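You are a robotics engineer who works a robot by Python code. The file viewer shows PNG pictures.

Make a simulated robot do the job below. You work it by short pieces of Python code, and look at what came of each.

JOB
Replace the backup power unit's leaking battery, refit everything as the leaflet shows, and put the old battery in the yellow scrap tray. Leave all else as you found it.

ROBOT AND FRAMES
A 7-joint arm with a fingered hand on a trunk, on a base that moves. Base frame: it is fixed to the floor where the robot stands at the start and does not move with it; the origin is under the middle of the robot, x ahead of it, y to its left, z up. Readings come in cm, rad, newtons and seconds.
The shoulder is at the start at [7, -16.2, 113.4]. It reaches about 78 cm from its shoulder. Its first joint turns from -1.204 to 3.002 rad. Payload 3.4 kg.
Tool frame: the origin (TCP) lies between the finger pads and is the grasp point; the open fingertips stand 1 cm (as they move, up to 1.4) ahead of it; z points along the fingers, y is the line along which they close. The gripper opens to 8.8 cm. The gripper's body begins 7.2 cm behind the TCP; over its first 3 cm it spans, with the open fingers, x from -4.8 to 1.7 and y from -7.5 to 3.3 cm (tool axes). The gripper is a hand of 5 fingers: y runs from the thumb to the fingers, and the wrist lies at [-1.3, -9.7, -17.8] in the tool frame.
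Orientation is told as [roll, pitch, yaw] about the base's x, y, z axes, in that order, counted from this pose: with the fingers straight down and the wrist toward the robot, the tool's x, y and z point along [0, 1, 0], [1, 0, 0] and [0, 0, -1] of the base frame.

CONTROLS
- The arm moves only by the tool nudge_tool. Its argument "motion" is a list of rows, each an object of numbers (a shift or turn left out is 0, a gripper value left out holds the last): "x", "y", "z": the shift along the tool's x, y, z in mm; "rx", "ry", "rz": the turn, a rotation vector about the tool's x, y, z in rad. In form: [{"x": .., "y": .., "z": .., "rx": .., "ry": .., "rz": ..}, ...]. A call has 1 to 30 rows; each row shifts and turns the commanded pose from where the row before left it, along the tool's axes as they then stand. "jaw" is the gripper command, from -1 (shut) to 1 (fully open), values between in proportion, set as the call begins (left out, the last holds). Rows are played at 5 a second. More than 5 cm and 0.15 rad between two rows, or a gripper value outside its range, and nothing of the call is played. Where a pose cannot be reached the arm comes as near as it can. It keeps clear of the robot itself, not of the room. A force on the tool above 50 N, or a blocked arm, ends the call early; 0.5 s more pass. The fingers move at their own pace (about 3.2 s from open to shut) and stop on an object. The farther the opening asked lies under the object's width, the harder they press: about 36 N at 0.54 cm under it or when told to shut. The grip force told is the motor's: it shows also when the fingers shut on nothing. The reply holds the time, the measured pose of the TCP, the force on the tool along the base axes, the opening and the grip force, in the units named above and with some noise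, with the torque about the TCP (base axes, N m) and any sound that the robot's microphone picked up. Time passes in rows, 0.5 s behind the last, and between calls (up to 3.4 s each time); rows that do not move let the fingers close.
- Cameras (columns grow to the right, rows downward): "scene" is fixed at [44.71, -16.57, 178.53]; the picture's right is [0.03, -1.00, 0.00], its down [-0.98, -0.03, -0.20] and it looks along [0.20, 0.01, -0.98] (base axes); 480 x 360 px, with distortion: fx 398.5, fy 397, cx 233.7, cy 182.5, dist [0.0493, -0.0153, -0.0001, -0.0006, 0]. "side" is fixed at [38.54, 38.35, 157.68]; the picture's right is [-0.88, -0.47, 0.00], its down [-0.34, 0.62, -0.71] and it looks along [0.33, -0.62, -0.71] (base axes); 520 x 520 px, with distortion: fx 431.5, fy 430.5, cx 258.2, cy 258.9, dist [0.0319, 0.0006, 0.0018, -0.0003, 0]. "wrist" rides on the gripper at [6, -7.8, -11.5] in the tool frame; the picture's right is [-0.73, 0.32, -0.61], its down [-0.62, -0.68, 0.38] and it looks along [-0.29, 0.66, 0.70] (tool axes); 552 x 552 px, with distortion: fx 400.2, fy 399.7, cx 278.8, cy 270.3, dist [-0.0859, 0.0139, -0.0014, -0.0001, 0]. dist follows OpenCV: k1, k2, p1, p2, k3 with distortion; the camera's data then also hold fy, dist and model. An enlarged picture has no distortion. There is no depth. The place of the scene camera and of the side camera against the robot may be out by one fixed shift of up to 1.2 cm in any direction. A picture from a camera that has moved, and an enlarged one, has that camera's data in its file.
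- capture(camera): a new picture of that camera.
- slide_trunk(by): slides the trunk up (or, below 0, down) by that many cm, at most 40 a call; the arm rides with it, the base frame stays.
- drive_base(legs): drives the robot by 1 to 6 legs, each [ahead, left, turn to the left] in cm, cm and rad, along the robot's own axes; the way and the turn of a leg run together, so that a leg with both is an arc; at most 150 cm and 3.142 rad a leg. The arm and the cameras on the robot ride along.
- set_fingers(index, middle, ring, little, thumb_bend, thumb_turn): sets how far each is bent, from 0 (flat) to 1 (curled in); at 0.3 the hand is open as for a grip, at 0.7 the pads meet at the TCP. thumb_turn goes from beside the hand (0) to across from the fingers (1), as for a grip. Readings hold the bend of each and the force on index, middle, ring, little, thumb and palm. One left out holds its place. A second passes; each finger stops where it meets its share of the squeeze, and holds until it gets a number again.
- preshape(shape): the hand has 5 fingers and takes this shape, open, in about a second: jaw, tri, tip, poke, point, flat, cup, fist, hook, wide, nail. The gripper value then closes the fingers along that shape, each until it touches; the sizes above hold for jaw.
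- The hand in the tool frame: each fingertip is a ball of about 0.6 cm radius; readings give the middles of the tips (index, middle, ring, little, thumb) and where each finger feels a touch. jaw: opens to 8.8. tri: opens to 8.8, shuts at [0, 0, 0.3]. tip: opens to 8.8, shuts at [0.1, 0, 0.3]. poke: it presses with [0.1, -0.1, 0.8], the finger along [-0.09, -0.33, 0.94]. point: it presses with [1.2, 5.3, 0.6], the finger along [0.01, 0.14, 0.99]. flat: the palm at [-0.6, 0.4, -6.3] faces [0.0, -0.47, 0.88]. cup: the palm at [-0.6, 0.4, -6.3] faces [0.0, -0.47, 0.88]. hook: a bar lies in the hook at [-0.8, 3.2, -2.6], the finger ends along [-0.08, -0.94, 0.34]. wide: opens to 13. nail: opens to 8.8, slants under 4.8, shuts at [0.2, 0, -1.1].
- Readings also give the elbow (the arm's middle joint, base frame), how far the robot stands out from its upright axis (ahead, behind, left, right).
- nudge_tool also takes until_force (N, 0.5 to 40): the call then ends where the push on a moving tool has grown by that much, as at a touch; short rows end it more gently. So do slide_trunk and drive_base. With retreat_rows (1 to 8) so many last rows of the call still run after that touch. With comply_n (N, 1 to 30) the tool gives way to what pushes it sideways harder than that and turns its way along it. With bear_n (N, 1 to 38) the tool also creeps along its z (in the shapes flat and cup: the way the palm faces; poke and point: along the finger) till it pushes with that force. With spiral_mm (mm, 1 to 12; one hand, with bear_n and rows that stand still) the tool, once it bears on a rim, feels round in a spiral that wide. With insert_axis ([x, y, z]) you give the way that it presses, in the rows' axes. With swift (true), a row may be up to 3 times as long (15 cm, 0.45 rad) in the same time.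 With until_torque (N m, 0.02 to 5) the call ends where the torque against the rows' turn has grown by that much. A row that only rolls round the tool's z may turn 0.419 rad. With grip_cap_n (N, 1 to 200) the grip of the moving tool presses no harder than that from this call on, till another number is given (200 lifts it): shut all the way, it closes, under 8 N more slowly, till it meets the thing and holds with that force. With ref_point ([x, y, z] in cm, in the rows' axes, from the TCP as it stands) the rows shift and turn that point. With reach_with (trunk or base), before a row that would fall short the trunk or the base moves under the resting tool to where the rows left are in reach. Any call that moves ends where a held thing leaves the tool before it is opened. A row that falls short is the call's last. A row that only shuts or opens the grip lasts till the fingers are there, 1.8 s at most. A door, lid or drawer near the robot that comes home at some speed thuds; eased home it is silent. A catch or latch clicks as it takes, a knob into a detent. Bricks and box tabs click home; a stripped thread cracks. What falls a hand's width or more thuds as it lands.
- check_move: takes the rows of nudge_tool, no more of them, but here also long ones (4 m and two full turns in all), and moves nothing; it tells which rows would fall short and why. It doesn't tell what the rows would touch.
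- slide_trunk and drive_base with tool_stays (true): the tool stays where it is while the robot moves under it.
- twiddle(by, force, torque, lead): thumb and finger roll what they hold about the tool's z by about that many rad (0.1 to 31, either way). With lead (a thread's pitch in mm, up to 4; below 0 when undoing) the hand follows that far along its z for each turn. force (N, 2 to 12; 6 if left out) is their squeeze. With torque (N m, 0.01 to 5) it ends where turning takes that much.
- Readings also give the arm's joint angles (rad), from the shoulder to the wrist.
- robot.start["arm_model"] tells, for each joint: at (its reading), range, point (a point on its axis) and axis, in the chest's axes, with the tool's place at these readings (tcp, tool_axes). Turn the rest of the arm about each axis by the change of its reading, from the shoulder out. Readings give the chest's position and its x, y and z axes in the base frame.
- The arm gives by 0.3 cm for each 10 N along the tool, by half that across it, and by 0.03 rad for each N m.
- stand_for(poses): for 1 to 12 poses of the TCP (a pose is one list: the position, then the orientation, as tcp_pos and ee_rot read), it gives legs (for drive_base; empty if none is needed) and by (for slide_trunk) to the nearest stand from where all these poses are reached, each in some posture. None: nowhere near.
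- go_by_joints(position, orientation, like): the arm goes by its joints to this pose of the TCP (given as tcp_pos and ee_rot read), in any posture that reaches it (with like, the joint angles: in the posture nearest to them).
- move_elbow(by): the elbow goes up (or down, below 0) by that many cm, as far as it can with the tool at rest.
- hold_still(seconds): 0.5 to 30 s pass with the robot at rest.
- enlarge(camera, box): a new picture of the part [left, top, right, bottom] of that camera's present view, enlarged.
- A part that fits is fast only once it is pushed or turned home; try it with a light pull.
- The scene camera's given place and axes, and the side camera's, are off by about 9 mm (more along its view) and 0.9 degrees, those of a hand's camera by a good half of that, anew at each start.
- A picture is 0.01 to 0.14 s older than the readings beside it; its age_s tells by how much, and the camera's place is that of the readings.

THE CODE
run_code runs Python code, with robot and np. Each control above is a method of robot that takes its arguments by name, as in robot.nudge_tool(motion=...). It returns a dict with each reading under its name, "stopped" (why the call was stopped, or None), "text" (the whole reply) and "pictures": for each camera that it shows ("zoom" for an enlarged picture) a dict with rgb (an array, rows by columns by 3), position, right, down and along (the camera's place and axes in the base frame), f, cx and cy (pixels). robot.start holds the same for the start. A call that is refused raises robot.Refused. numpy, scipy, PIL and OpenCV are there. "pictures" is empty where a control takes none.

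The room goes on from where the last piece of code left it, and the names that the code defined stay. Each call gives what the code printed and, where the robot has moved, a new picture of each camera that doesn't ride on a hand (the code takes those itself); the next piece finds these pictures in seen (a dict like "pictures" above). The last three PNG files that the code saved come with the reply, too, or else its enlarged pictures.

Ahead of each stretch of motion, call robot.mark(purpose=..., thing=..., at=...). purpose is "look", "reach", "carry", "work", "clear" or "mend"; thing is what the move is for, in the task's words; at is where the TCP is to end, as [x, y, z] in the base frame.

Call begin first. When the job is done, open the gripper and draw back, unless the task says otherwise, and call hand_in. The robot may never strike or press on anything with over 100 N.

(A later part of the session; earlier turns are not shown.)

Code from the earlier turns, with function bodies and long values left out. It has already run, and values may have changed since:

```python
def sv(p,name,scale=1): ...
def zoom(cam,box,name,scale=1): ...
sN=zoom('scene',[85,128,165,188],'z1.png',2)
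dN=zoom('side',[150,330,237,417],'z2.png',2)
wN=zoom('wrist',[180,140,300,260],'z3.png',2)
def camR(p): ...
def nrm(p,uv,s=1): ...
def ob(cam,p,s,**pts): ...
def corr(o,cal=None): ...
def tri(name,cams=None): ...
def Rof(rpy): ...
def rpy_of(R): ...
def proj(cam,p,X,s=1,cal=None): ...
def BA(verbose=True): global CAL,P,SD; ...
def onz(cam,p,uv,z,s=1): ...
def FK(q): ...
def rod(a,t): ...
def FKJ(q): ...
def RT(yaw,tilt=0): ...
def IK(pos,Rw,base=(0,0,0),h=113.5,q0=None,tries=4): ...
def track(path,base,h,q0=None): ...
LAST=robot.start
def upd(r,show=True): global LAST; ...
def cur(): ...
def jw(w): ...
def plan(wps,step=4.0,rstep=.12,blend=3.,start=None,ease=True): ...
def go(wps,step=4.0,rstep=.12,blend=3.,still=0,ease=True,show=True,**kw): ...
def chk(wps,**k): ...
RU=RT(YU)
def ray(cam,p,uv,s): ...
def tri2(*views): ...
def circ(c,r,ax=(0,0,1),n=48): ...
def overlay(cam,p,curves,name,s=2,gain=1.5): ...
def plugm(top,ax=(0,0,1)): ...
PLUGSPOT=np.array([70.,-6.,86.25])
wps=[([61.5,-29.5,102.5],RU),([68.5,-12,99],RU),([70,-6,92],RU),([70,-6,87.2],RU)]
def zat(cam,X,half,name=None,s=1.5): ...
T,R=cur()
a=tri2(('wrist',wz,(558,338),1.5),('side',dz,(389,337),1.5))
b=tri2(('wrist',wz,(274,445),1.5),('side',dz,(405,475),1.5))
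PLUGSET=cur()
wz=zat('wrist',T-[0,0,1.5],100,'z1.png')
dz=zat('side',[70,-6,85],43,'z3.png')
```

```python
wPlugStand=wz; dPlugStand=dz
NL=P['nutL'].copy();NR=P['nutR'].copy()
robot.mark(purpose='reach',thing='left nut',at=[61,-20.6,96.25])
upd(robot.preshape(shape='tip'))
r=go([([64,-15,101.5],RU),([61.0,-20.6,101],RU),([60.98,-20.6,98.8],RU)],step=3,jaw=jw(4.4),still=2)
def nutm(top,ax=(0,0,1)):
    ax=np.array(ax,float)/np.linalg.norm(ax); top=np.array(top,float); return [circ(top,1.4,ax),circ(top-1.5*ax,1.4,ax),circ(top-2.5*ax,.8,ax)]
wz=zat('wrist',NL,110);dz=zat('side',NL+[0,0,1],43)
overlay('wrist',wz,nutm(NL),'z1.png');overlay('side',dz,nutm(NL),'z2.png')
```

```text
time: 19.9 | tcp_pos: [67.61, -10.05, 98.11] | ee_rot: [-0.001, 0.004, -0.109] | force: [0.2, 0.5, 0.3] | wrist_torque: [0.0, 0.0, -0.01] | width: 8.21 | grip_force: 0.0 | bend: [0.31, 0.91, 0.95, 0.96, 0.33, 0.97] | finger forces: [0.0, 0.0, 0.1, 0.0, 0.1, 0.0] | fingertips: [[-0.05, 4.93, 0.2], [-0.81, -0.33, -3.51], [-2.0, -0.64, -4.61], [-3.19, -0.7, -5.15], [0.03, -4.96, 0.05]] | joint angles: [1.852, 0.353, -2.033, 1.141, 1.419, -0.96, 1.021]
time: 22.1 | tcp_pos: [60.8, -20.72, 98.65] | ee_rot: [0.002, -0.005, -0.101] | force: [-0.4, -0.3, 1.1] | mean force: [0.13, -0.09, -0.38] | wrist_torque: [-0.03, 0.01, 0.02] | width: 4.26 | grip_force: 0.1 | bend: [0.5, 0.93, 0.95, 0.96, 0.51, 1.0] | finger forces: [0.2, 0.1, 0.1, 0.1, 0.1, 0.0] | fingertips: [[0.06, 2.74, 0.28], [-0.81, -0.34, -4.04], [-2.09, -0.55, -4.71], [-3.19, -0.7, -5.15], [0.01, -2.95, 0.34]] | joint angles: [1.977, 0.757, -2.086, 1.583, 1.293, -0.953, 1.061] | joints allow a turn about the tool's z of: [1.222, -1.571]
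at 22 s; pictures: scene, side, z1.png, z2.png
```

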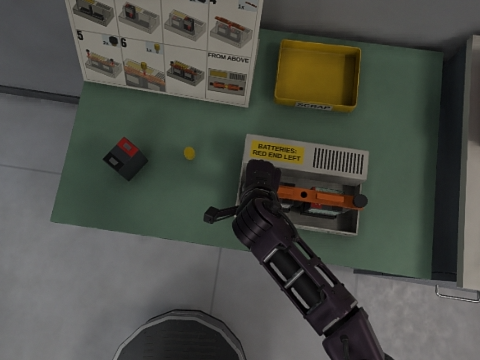

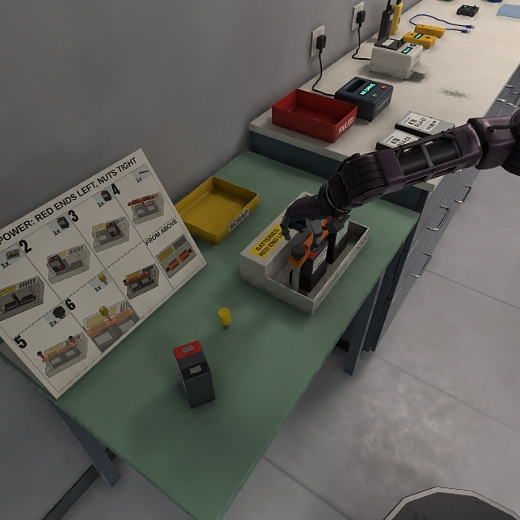

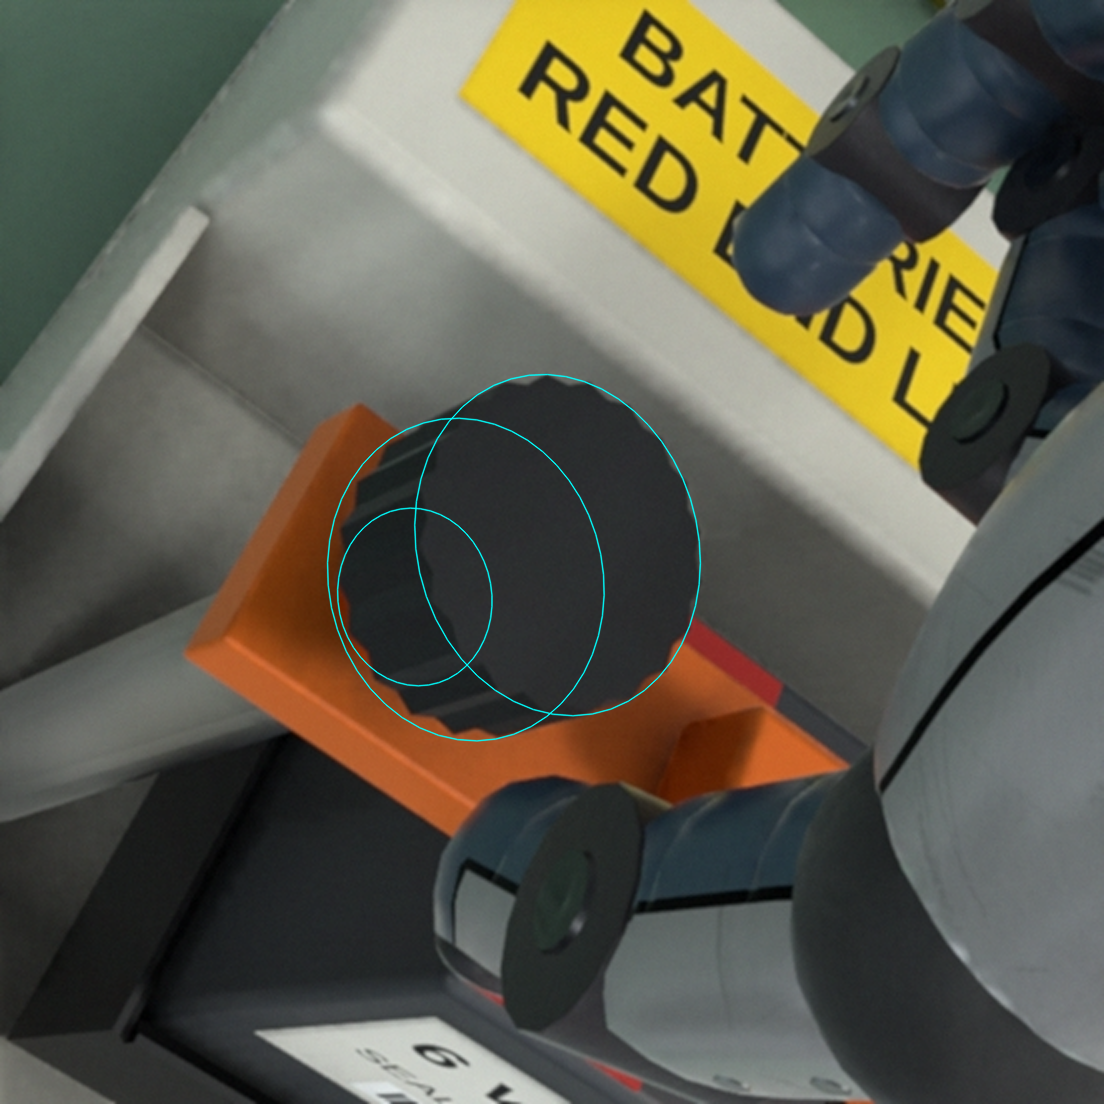

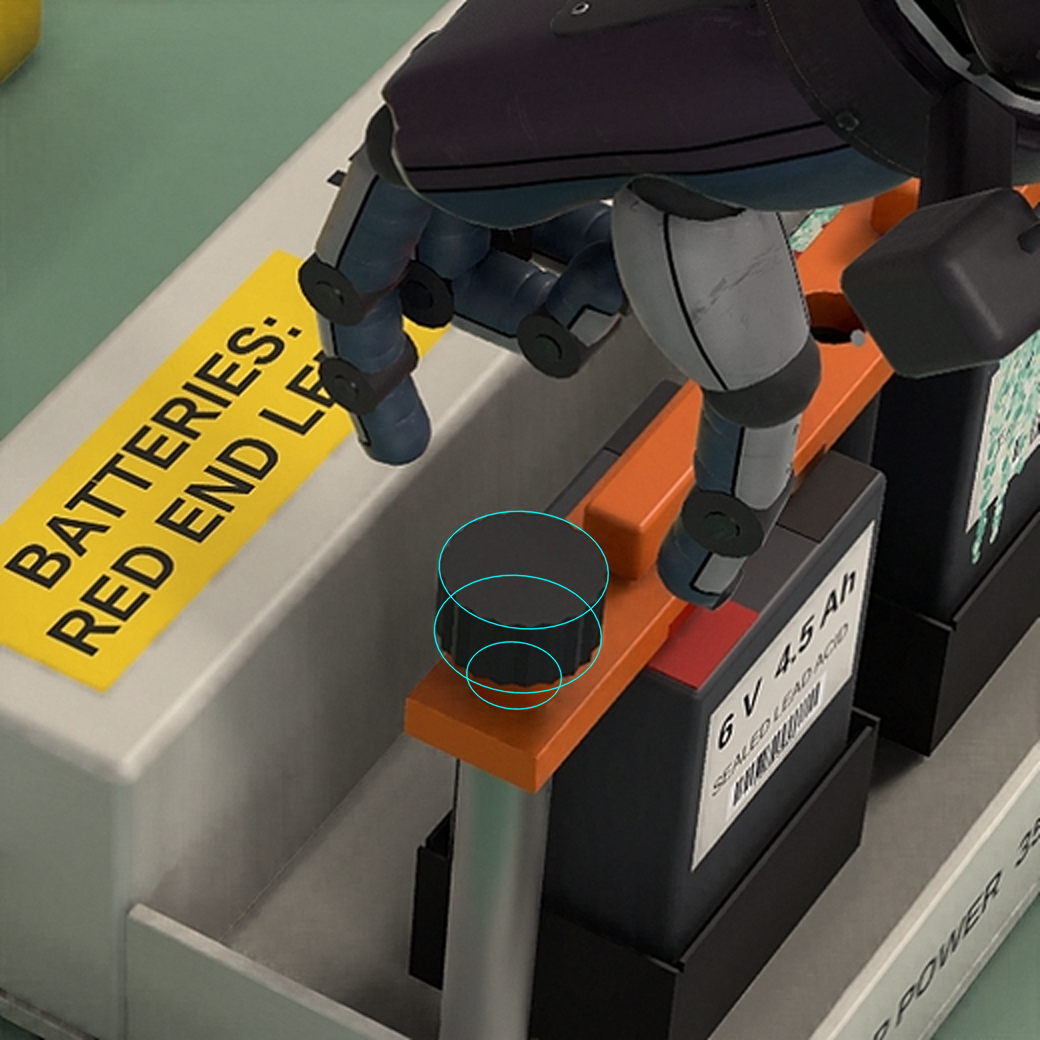

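```python
ob('wrist',wz,2,Y4=(458,97),barBL=(361,403),barFL=(228,635),lab1b=(254,1031),lab1a=(438,1017))
r=go([([61.02,-20.58,96.3],RU)],step=1.5,jaw=jw(3.6),still=1)
robot.mark(purpose='work',thing='left nut',at=[61,-20.6,96.5])
r=upd(robot.twiddle(by=-6.28,force=10,lead=-1.5))
wz=zat('wrist',NL,110);dz=zat('side',NL+[0,0,1],43)
overlay('wrist',wz,nutm(NL),'z1.png');overlay('side',dz,nutm(NL),'z2.png')
```

```text
time: 23.2 | tcp_pos: [61.02, -20.56, 96.27] | ee_rot: [0.003, 0.006, -0.101] | force: [0.7, -0.4, 0.2] | wrist_torque: [-0.01, 0.03, -0.01] | width: 3.65 | grip_force: 0.0 | bend: [0.53, 0.93, 0.95, 0.96, 0.53, 1.0] | finger forces: [0.0, 0.1, 0.0, 0.1, 0.1, 0.0] | fingertips: [[-0.03, 2.39, 0.4], [-0.77, -0.33, -3.92], [-2.08, -0.57, -4.65], [-3.04, -0.79, -5.03], [-0.01, -2.38, 0.16]] | joint angles: [1.925, 0.747, -2.089, 1.573, 1.257, -0.925, 1.087] | joints allow a turn about the tool's z of: [1.396, -1.571]
time: 57.9 | tcp_pos: [61.03, -20.56, 96.64] | ee_rot: [0.01, -0.012, 0.943] | force: [-0.1, -0.7, 0.4] | mean force: [-0.25, 0.73, -0.22] | wrist_torque: [-0.02, 0.0, -0.02] | width: 3.29 | grip_force: 0.1 | bend: [0.54, 0.95, 0.97, 0.98, 0.54, 1.0] | finger forces: [0.1, 0.0, 0.1, 0.0, 0.1, 0.0] | fingertips: [[0.0, 2.27, 0.43], [-0.77, -0.27, -4.23], [-2.12, -0.63, -4.91], [-3.02, -0.52, -5.43], [0.08, -2.45, 0.23]] | joint angles: [1.648, 0.782, -1.679, 1.154, 2.053, -1.012, -0.696] | fingers rolled: -6.283 | strokes: 4
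at 58 s; pictures: scene, side, z1.png, z2.png
```

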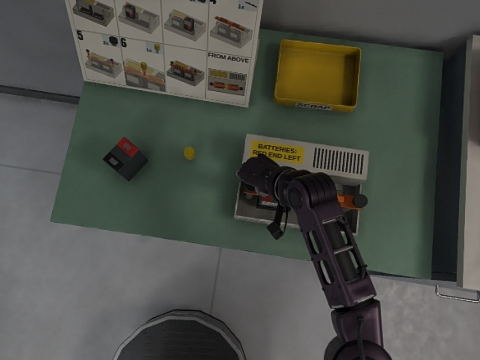

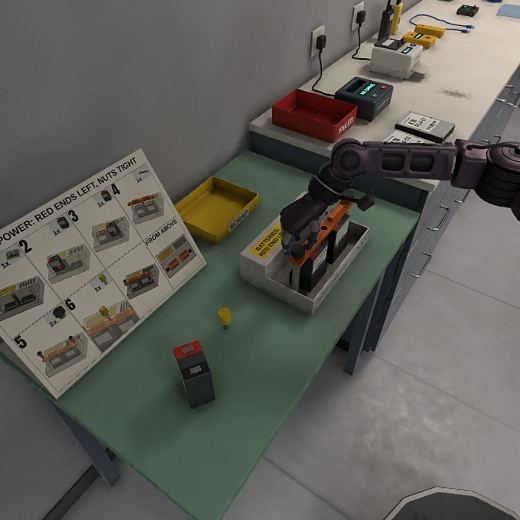

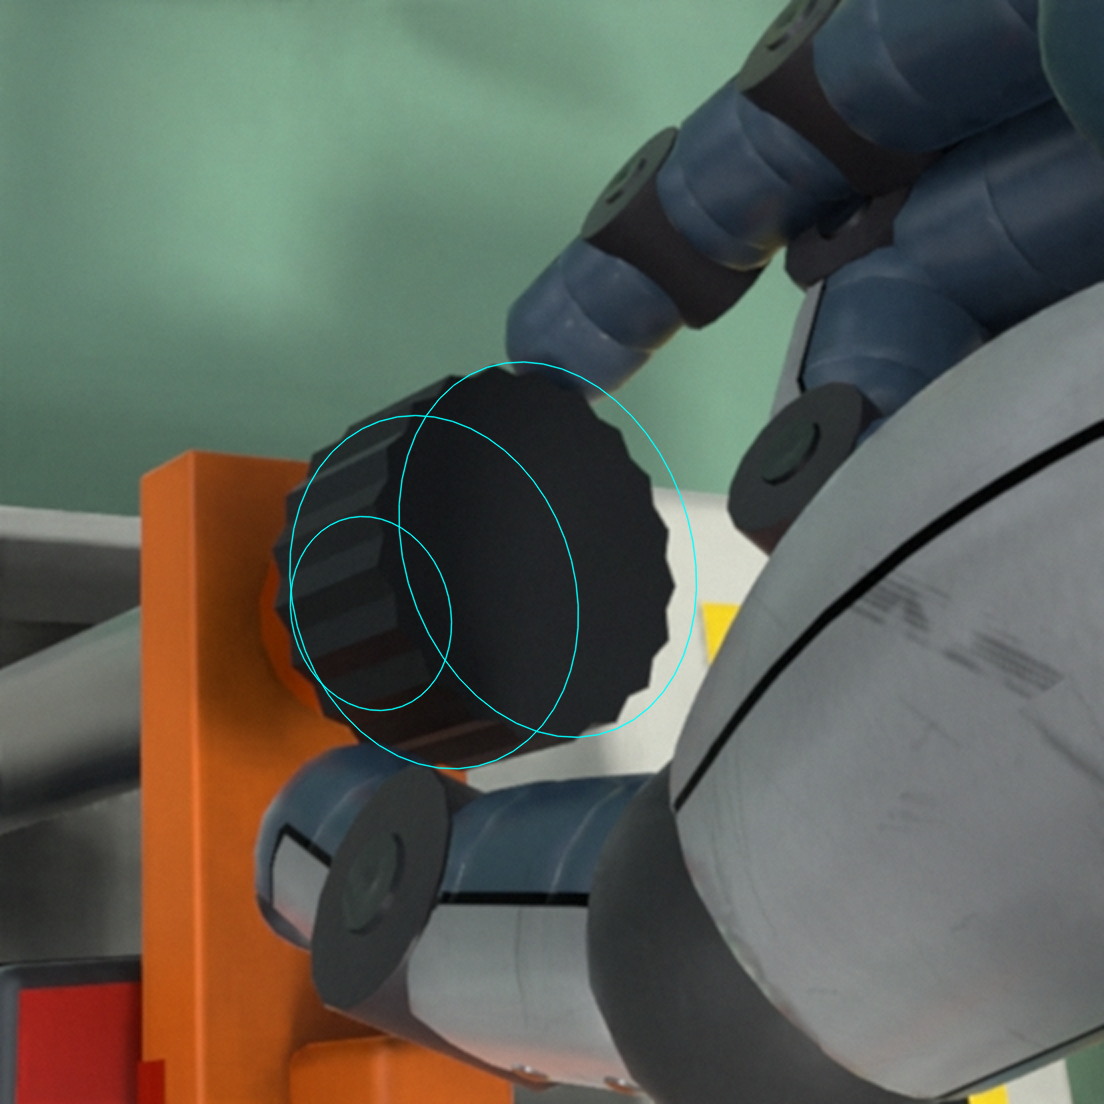

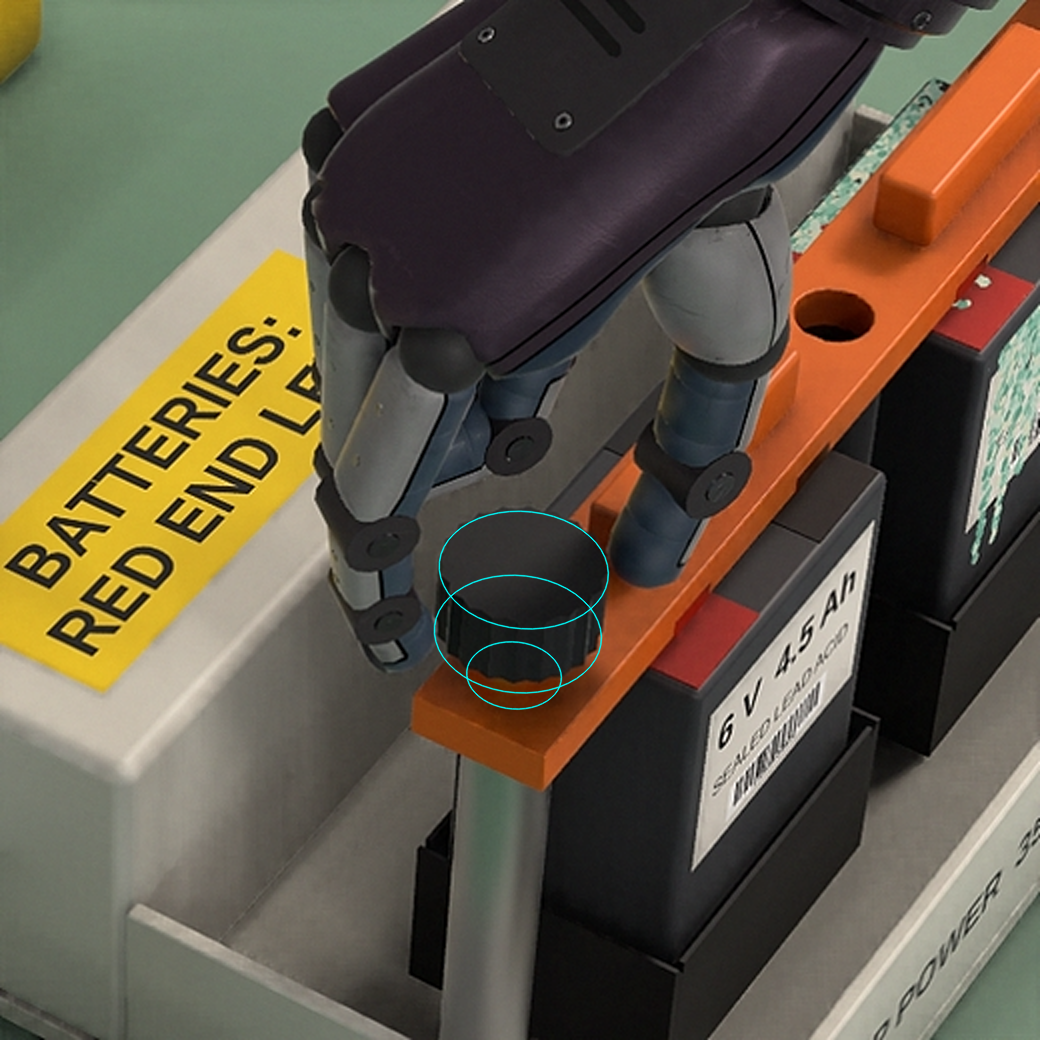

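```python
w2=robot.capture(camera='wrist')['pictures']['wrist']
def cross(X,d=.15): return [[X-[d,0,0],X+[d,0,0]],[X-[0,d,0],X+[0,d,0]]]
overlay('wrist',w2,[],'z1.png',2,1.2)
for n in P:
    if n[0] in 'LnYbvl':
        uv=proj('wrist',w2,P[n],2)
        if (0<uv).all() and (uv<1104).all(): print(n,uv)
sP=zat('scene',[70,-6,86],40,'z2.png',2)
```

```text
nR1 [569.148  97.211]
nR2 [532.61  124.947]
nR3 [493.109  83.803]
nR4 [533.659  59.414]
nB3 [452.759  42.522]
nB4 [497.055  21.059]
nB2 [411.397   0.283]
nutL [563.662 725.643]
barFL [429.37  682.805]
barBL [531.379 693.348]
b1R1 [363.074 897.172]
b1R2 [ 364.095 1025.92 ]
lab1a [335.181 915.899]
lab1b [266.366 922.843]
L0 [648.586 172.898]
L1 [870.233 210.169]
L2 [916.143 335.344]
L3 [970.611 490.605]
L4 [719.096 548.358]
L5 [668.98 274.77]
L6 [692.195 397.835]
L7 [831.175 109.487]
L8 [750.42  730.215]
L9 [1033.022  680.522]
Y1 [720.25  752.333]
Y4 [632.57  747.224]
b1R4 [549.253 886.728]
b1R3 [558.721 995.472]
at 58 s; pictures: z1.png, z2.png
```

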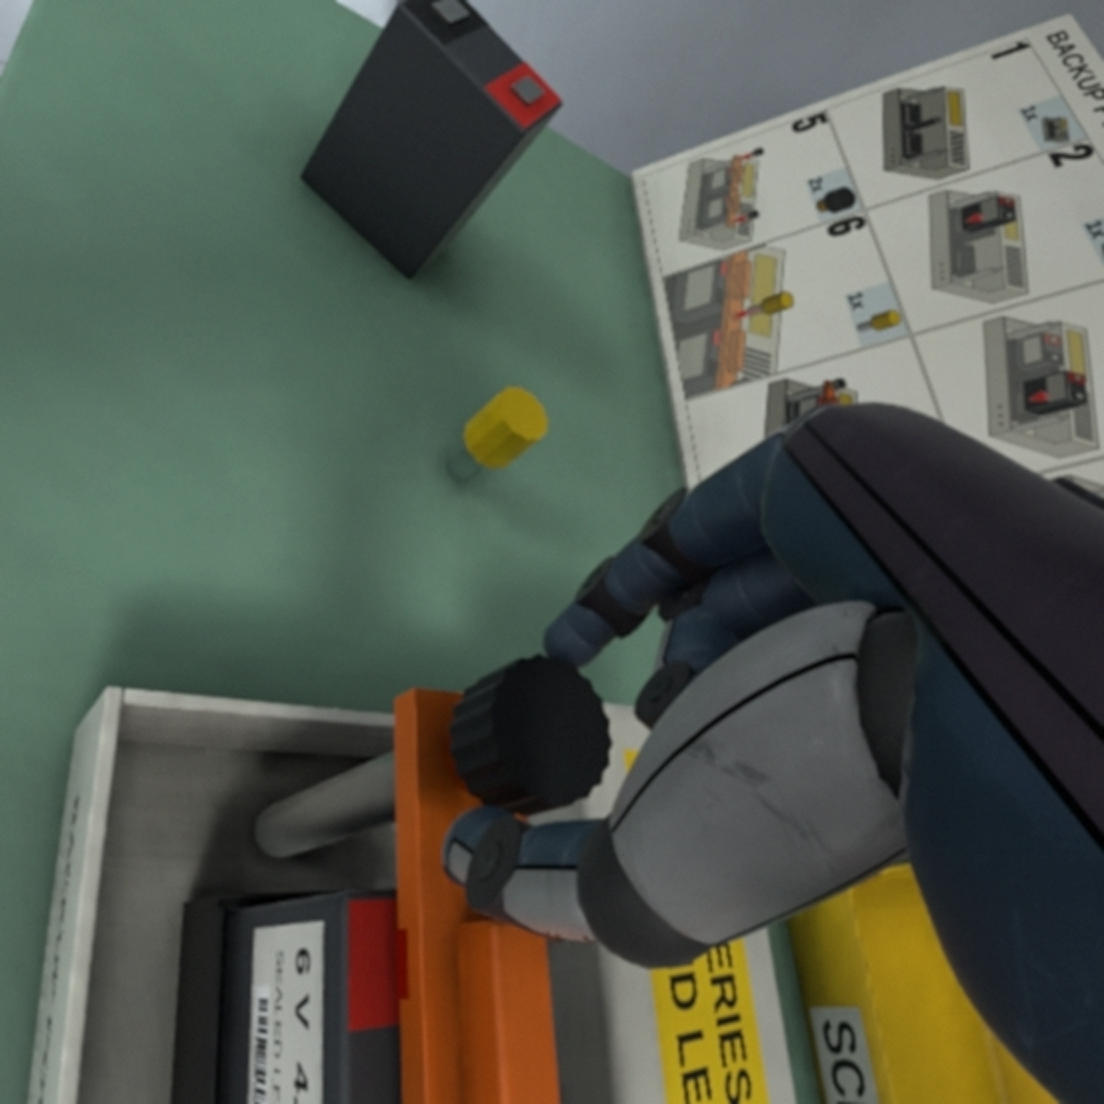

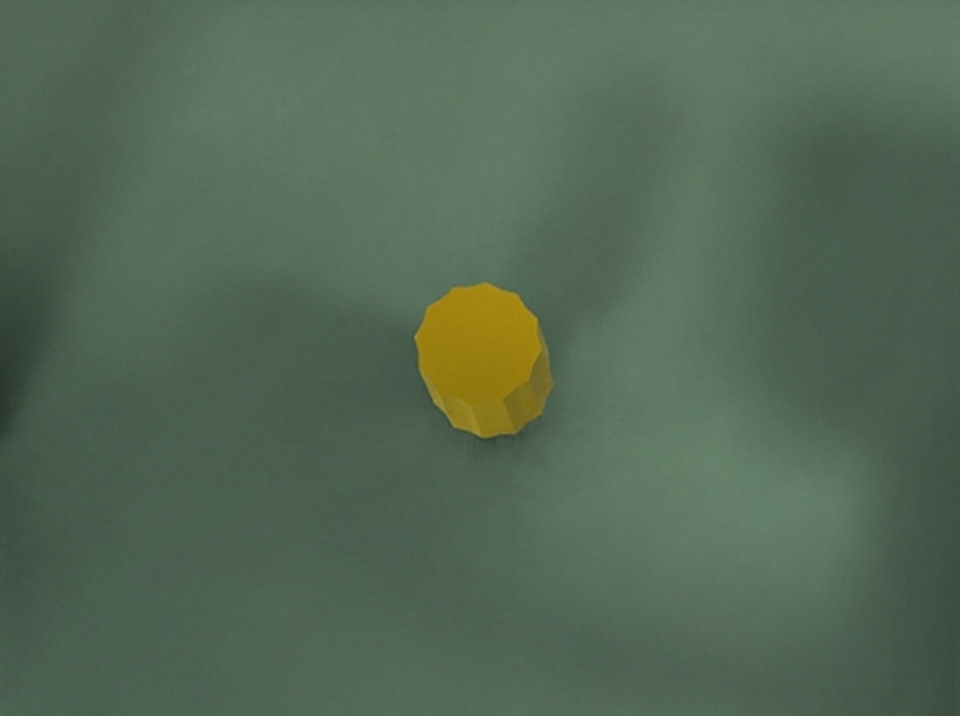

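```python
ob('wrist',w2,2,nR1=(560,101),nR2=(524,129),nR3=(484,87),nR4=(525,63),b1R1=(350,900),b1R2=(349,1031),lab1a=(323,920),lab1b=(254,927),L1=(866,211),L2=(911,336),L7=(827,111),L6=(686,399),Y4=(626,750),plugT=(522,413))
ob('scene',sP,2,plugT=(478,343)); ob('side',dPlugStand,1.5,plugT=(392,340)); ob('wrist',wPlugStand,1.5,plugT=(556,347))
BA(['nutL','pin','nutR','b1R1','b2R1','nR2','plugT'])
print(PLUGSET[0])
```

```text
cost 98.34120517969285 rms 0.7068536720541467
scene [0.895 0.071 1.318] [ 0.025  0.01  -0.439]
side [ 0.344 -0.019  0.804] [-0.431 -0.186  0.019]
wrist [ 0.189 -0.81   0.158] [-0.094  0.001 -0.225]
  out scene barFL [ 0.613 -3.553]
  out side barFL [-0.107  3.257]
  out side t_t [-0.223 -5.28 ]
nutL [ 61.02  -20.65   96.695] [0.043 0.045 0.064]
pin [ 59.82  -31.824  96.783] [0.039 0.042 0.062]
nutR [ 58.557 -42.936  96.706] [0.05  0.064 0.063]
b1R1 [ 58.538 -22.991  92.975] [0.037 0.035 0.058]
b2R1 [ 57.399 -33.527  92.973] [0.038 0.045 0.061]
nR2 [68.756  4.499 91.983] [0.051 0.045 0.066]
plugT [70.127 -6.03  87.112] [0.048 0.047 0.072]
[70.08 -5.95 86.45]
at 58 s; pictures: none, as the robot has not moved
```

```python
NL=P['nutL'].copy();NR=P['nutR'].copy()
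r=upd(robot.twiddle(by=-31,force=8,lead=-1.0))
T,R=cur()
wz=zat('wrist',T,110);dz=zat('side',NL+[0,0,1],43)
overlay('wrist',wz,[],'z1.png');overlay('side',dz,nutm(NL),'z2.png')
```

```text
time: 124.7 | tcp_pos: [61.21, -20.54, 96.69] | ee_rot: [0.016, -0.011, 1.124] | force: [0.3, 0.3, 0.8] | mean force: [-0.38, 0.28, -0.42] | wrist_torque: [0.02, 0.01, -0.02] | width: 3.36 | grip_force: 0.1 | bend: [0.54, 0.94, 0.96, 0.98, 0.55, 1.0] | finger forces: [0.1, 0.0, 0.0, 0.0, 0.0, 0.1] | fingertips: [[-0.07, 2.28, 0.41], [-0.69, -0.47, -4.03], [-2.1, -0.63, -4.78], [-3.02, -0.52, -5.43], [0.05, -2.3, 0.25]] | joint angles: [1.569, 0.716, -1.511, 0.99, 2.059, -1.206, -0.932] | fingers rolled: -9.599 | strokes: 7
at 125 s; pictures: scene, side, z1.png, z2.png
```

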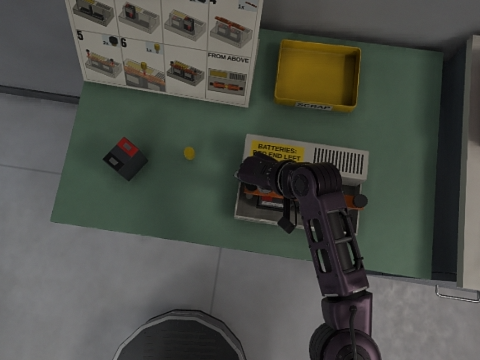

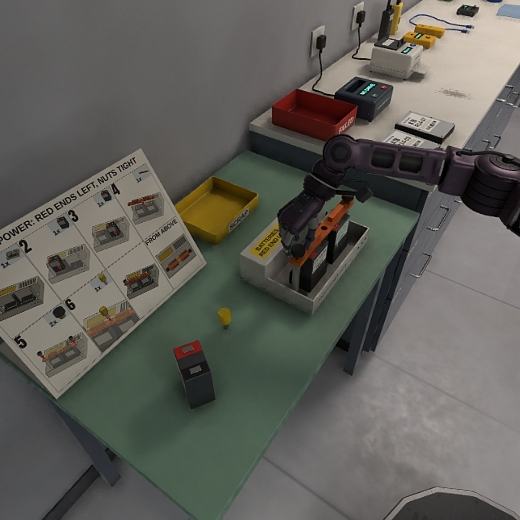

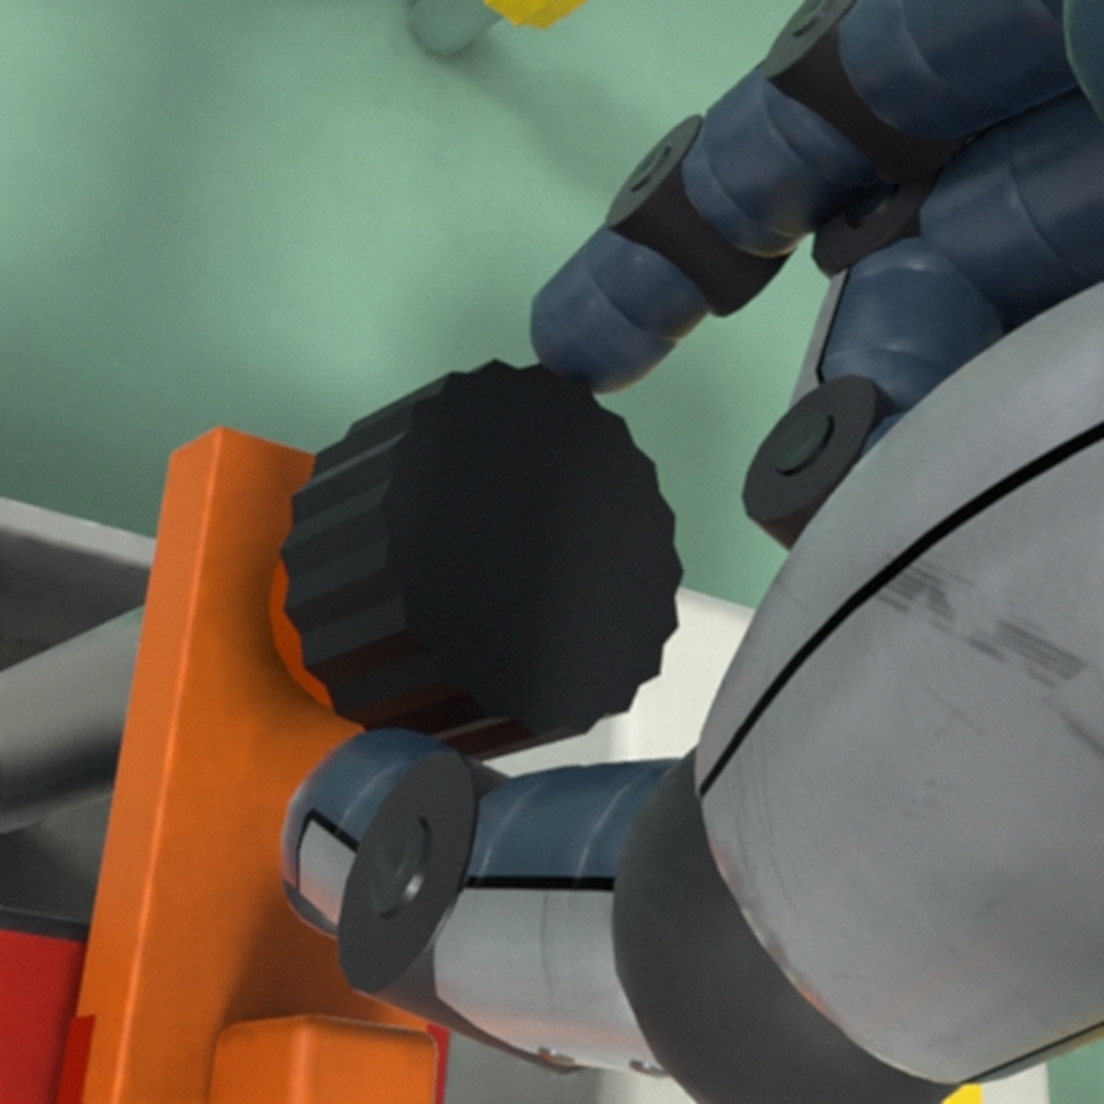

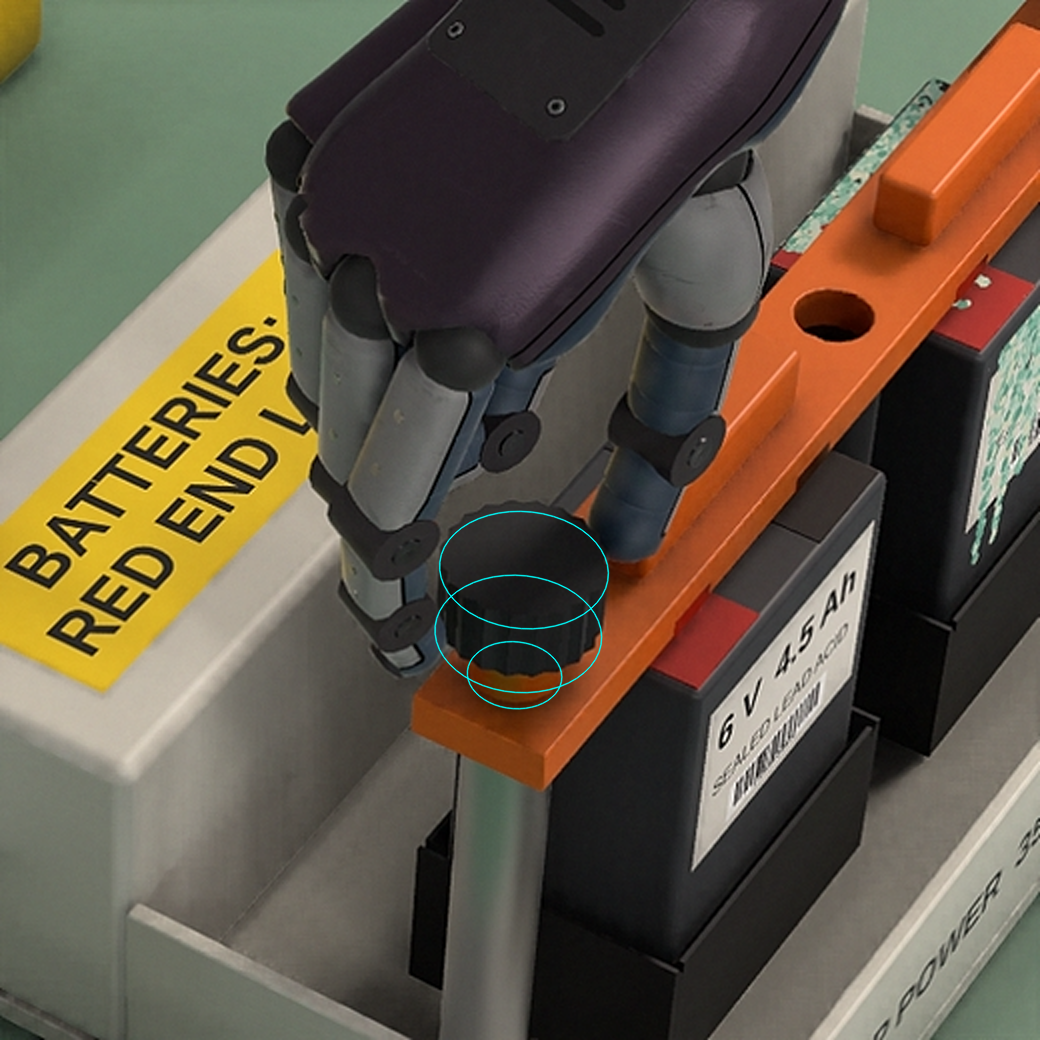

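```python
print(r['text'],r['stopped'])
c=robot.check_move(motion=[{'x':0}]); print(c)
T,R=cur(); print(np.array([T+R@np.array(t) for t in LAST['fingertips']]))
```

```text
time: 124.7
tcp_pos: [61.21, -20.54, 96.69]
ee_rot: [0.016, -0.011, 1.124]
force: [0.3, 0.3, 0.8]
mean force: [-0.38, 0.28, -0.42]
wrist_torque: [0.02, 0.01, -0.02]
width: 3.36
grip_force: 0.1
shape: tip
bend: [0.54, 0.94, 0.96, 0.98, 0.55, 1.0]
finger forces: [0.1, 0.0, 0.0, 0.0, 0.0, 0.1]
fingertips: [[-0.07, 2.28, 0.41], [-0.69, -0.47, -4.03], [-2.1, -0.63, -4.78], [-3.02, -0.52, -5.43], [0.05, -2.3, 0.25]]
joint angles: [1.569, 0.716, -1.511, 0.99, 2.059, -1.206, -0.932]
elbow: [32.49, -34.06, 113.29]
trunk travel left (down, up): [-61.8, 32.2]
robot x, y, heading: [-0.05, 0.14, -0.001]
stands out: [66.7, 26.1, 26.1, 40.6]
chest position: [0.15, -0.3, 113.23]
chest axes: [[1.0, 0.0, -0.0012], [0.0, 1.0, 0.0019], [0.0012, -0.0019, 1.0]]
fingers rolled: -9.599
strokes: 7 None
{'stopped': None, 'text': 'every row is in reach\nfingertips at the last pose, as now bent (base frame): [[62.1, -18.5, 96.5], [61.6, -21.3, 100.8], [62.7, -22.1, 101.5], [63.6, -22.5, 102.1], [60.0, -22.6, 96.5]]', 'every row is in reach': '', 'fingertips at the last pose, as now bent (base frame)': [[62.1, -18.5, 96.5], [61.6, -21.3, 100.8], [62.7, -22.1, 101.5], [63.6, -22.5, 102.1], [60.0, -22.6, 96.5]], 'pictures': {}}
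[[ 62.254 -18.507  96.304]
 [ 61.668 -21.33  100.703]
 [ 62.878 -22.095 101.429]
 [ 63.761 -22.405 102.065]
 [ 60.169 -22.588  96.416]]
at 125 s; pictures: scene, side
```

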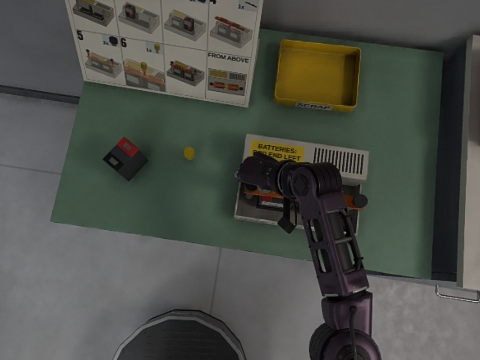

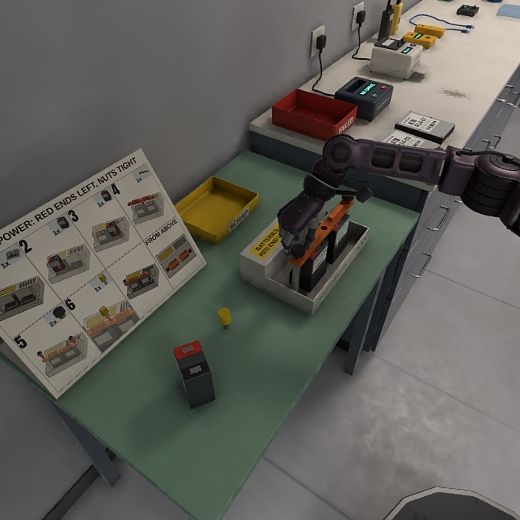

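```python
r=upd(robot.twiddle(by=-31,force=8,lead=-1.0))
T,R=cur()
wz=zat('wrist',T,110);dz=zat('side',NL+[0,0,1],43)
overlay('wrist',wz,[],'z1.png',1.5);overlay('side',dz,nutm(NL),'z2.png')
```

```text
time: 155.5 | tcp_pos: [61.12, -20.55, 97.25] | ee_rot: [0.015, -0.011, 0.944] | force: [-0.7, 0.6, -0.8] | wrist_torque: [-0.01, 0.02, 0.0] | width: 1.91 | grip_force: 8.2 | bend: [0.6, 1.0, 1.0, 1.0, 0.6, 1.0] | finger forces: [8.0, 0.0, 0.0, 0.0, 8.0, 0.0] | fingertips: [[0.04, 1.6, 0.35], [-0.73, -0.18, -4.82], [-2.06, -0.27, -5.42], [-3.1, -0.49, -6.02], [-0.06, -1.87, 0.29]] | touch: [[-0.13, 1.32, 0.39], -, -, -, [-0.1, -1.51, 0.32]] | joint angles: [1.587, 0.775, -1.527, 1.134, 1.957, -1.093, -0.667] | fingers rolled: -4.014 | strokes: 4 | stopped: it has come off its thread and is still held
at 155 s; pictures: scene, side, z1.png, z2.png
```

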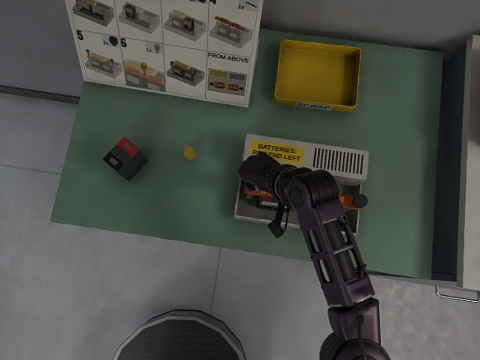

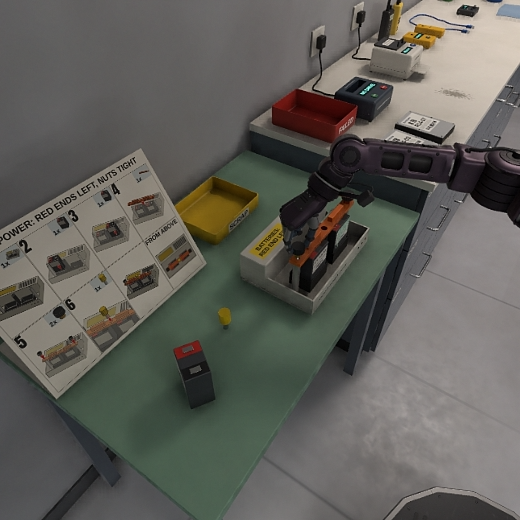

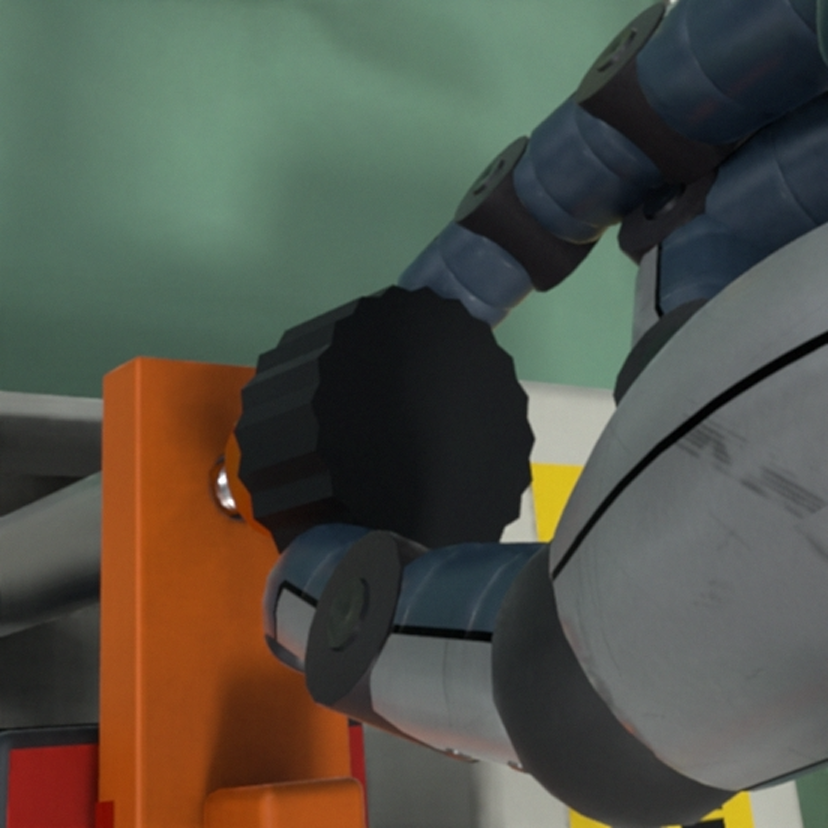

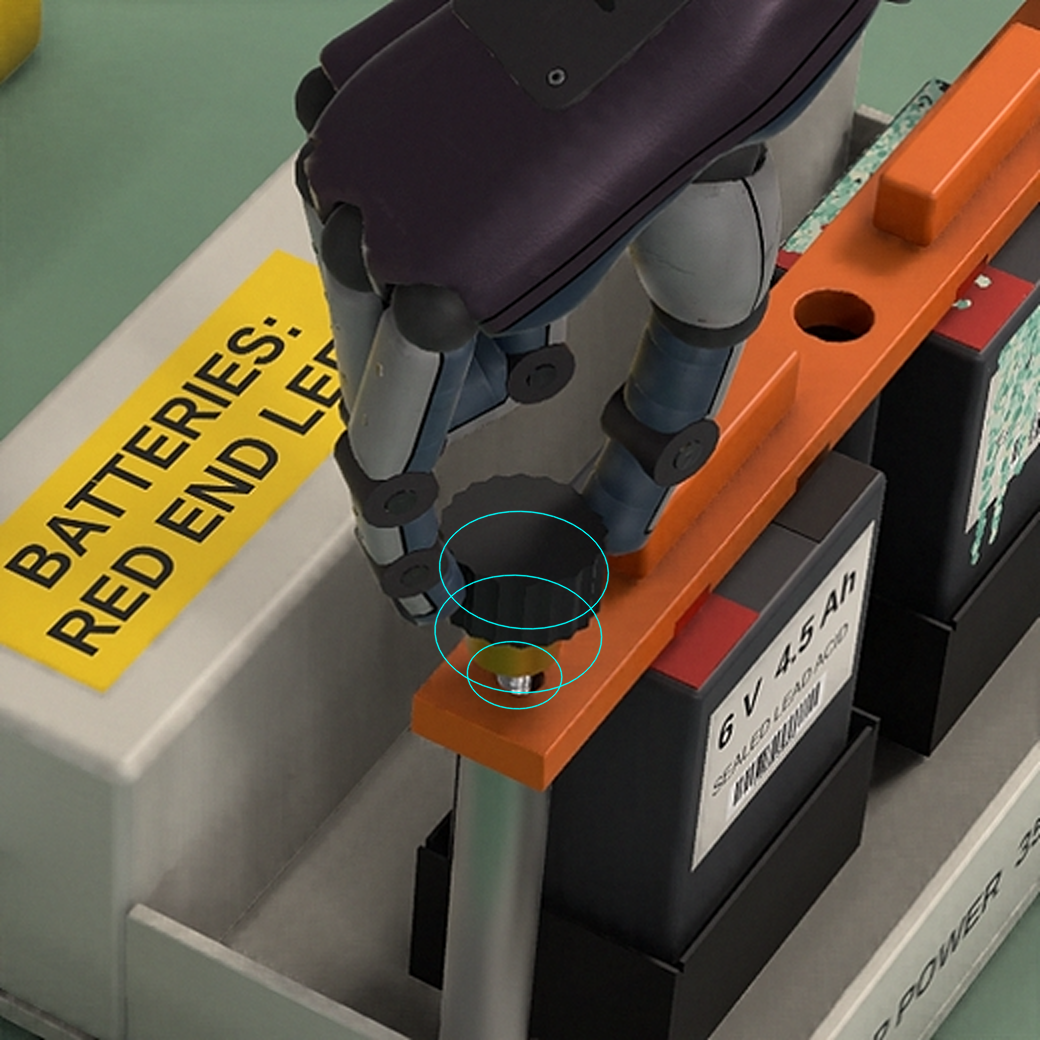

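```python
KEY='fingertips at the last pose, as now bent (base frame)'
def cmd():
    f=lambda row: np.array(robot.check_move(motion=[row])[KEY],float)
    a=f({'x':0}); ex=(f({'x':1000})-a).mean(0)/100; ez=-(f({'z':-1000})-a).mean(0)/100
    M=np.array([ex,np.cross(ez,ex),ez]).T; U,s,V=np.linalg.svd(M); R=U@V
    if np.abs(s-1).max()>.01: print('axes not from check',s); R=cur()[1]
    return (a-np.array(LAST['fingertips'])@R.T).mean(0),R
c=cmd(); print(c[0],rpy_of(c[1]))
def go(wps,step=4.0,rstep=.12,blend=3.,still=0,ease=True,show=True,meas=False,**kw):
    rows=plan(wps,step,rstep,blend,start=cur() if meas else cmd(),ease=ease)+[{'x':0}]*still
    assert len(rows)<=30,len(rows)
    t=robot.check_move(motion=rows)['text']
    assert t.startswith('every row is in reach'),t
    return upd(robot.nudge_tool(motion=rows,**kw),show)
NLOFF=cur()
R3=RT(.3)
robot.mark(purpose='carry',thing='left nut',at=[61.5,-1.5,84.4])
r=go([(c[0]+[0,0,3],c[1]),([61.3,-10,99],RT(.6)),([61.5,-1.5,90],R3),([61.5,-1.5,85.2],R3)],step=3.5,blend=2.5)
r=upd(robot.nudge_tool(motion=[{'z':1.5}]*3+[{'z':.8}]*12,until_force=2))
T,R=cur()
wz=zat('wrist',T-[0,0,.5],100,'z1.png');dz=zat('side',T-[0,0,.5],43,'z2.png');dS=zat('side',NL-[0,0,2],43,'z3.png',2)
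```

```text
[ 61.089 -20.634  97.337] [ 0.015 -0.012  0.945]
time: 158.1 | tcp_pos: [61.58, -1.48, 85.3] | ee_rot: [0.003, 0.0, 0.304] | force: [0.0, 0.0, -0.6] | wrist_torque: [0.03, 0.0, 0.01] | width: 1.81 | grip_force: 20.6 | bend: [0.6, 1.0, 1.0, 1.0, 0.6, 1.0] | finger forces: [19.9, 0.1, 0.0, 0.0, 19.9, 0.0] | fingertips: [[0.01, 1.54, 0.38], [-0.73, -0.18, -4.82], [-2.06, -0.27, -5.42], [-3.11, -0.38, -5.81], [-0.13, -1.83, 0.2]] | touch: [[-0.03, 1.32, 0.45], -, -, -, [0.06, -1.5, 0.25]] | joint angles: [1.529, 0.372, -1.862, 1.365, 1.04, -0.817, 0.984] | joints allow a turn about the tool's z of: [1.571, -1.222]
time: 160.8 | tcp_pos: [61.54, -1.43, 84.39] | ee_rot: [0.003, 0.0, 0.304] | force: [0.2, 1.0, 0.5] | wrist_torque: [0.04, 0.0, 0.01] | width: 1.8 | grip_force: 20.1 | bend: [0.61, 1.0, 1.0, 1.0, 0.59, 1.0] | finger forces: [19.7, 0.0, 0.0, 0.0, 19.7, 0.0] | fingertips: [[-0.06, 1.53, 0.38], [-0.73, -0.18, -4.82], [-2.06, -0.27, -5.42], [-3.11, -0.38, -5.81], [0.09, -1.78, 0.35]] | touch: [[0.02, 1.27, 0.43], -, -, -, [0.04, -1.49, 0.24]] | joint angles: [1.51, 0.368, -1.862, 1.361, 1.019, -0.812, 0.997] | joints allow a turn about the tool's z of: [1.571, -0.349] | stopped in row 11: the force on the tool changed by as much as was asked; the commanded pose now lies on the row's line, as far along as the tool got
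at 161 s; pictures: scene, side, z1.png, z2.png, z3.png
```

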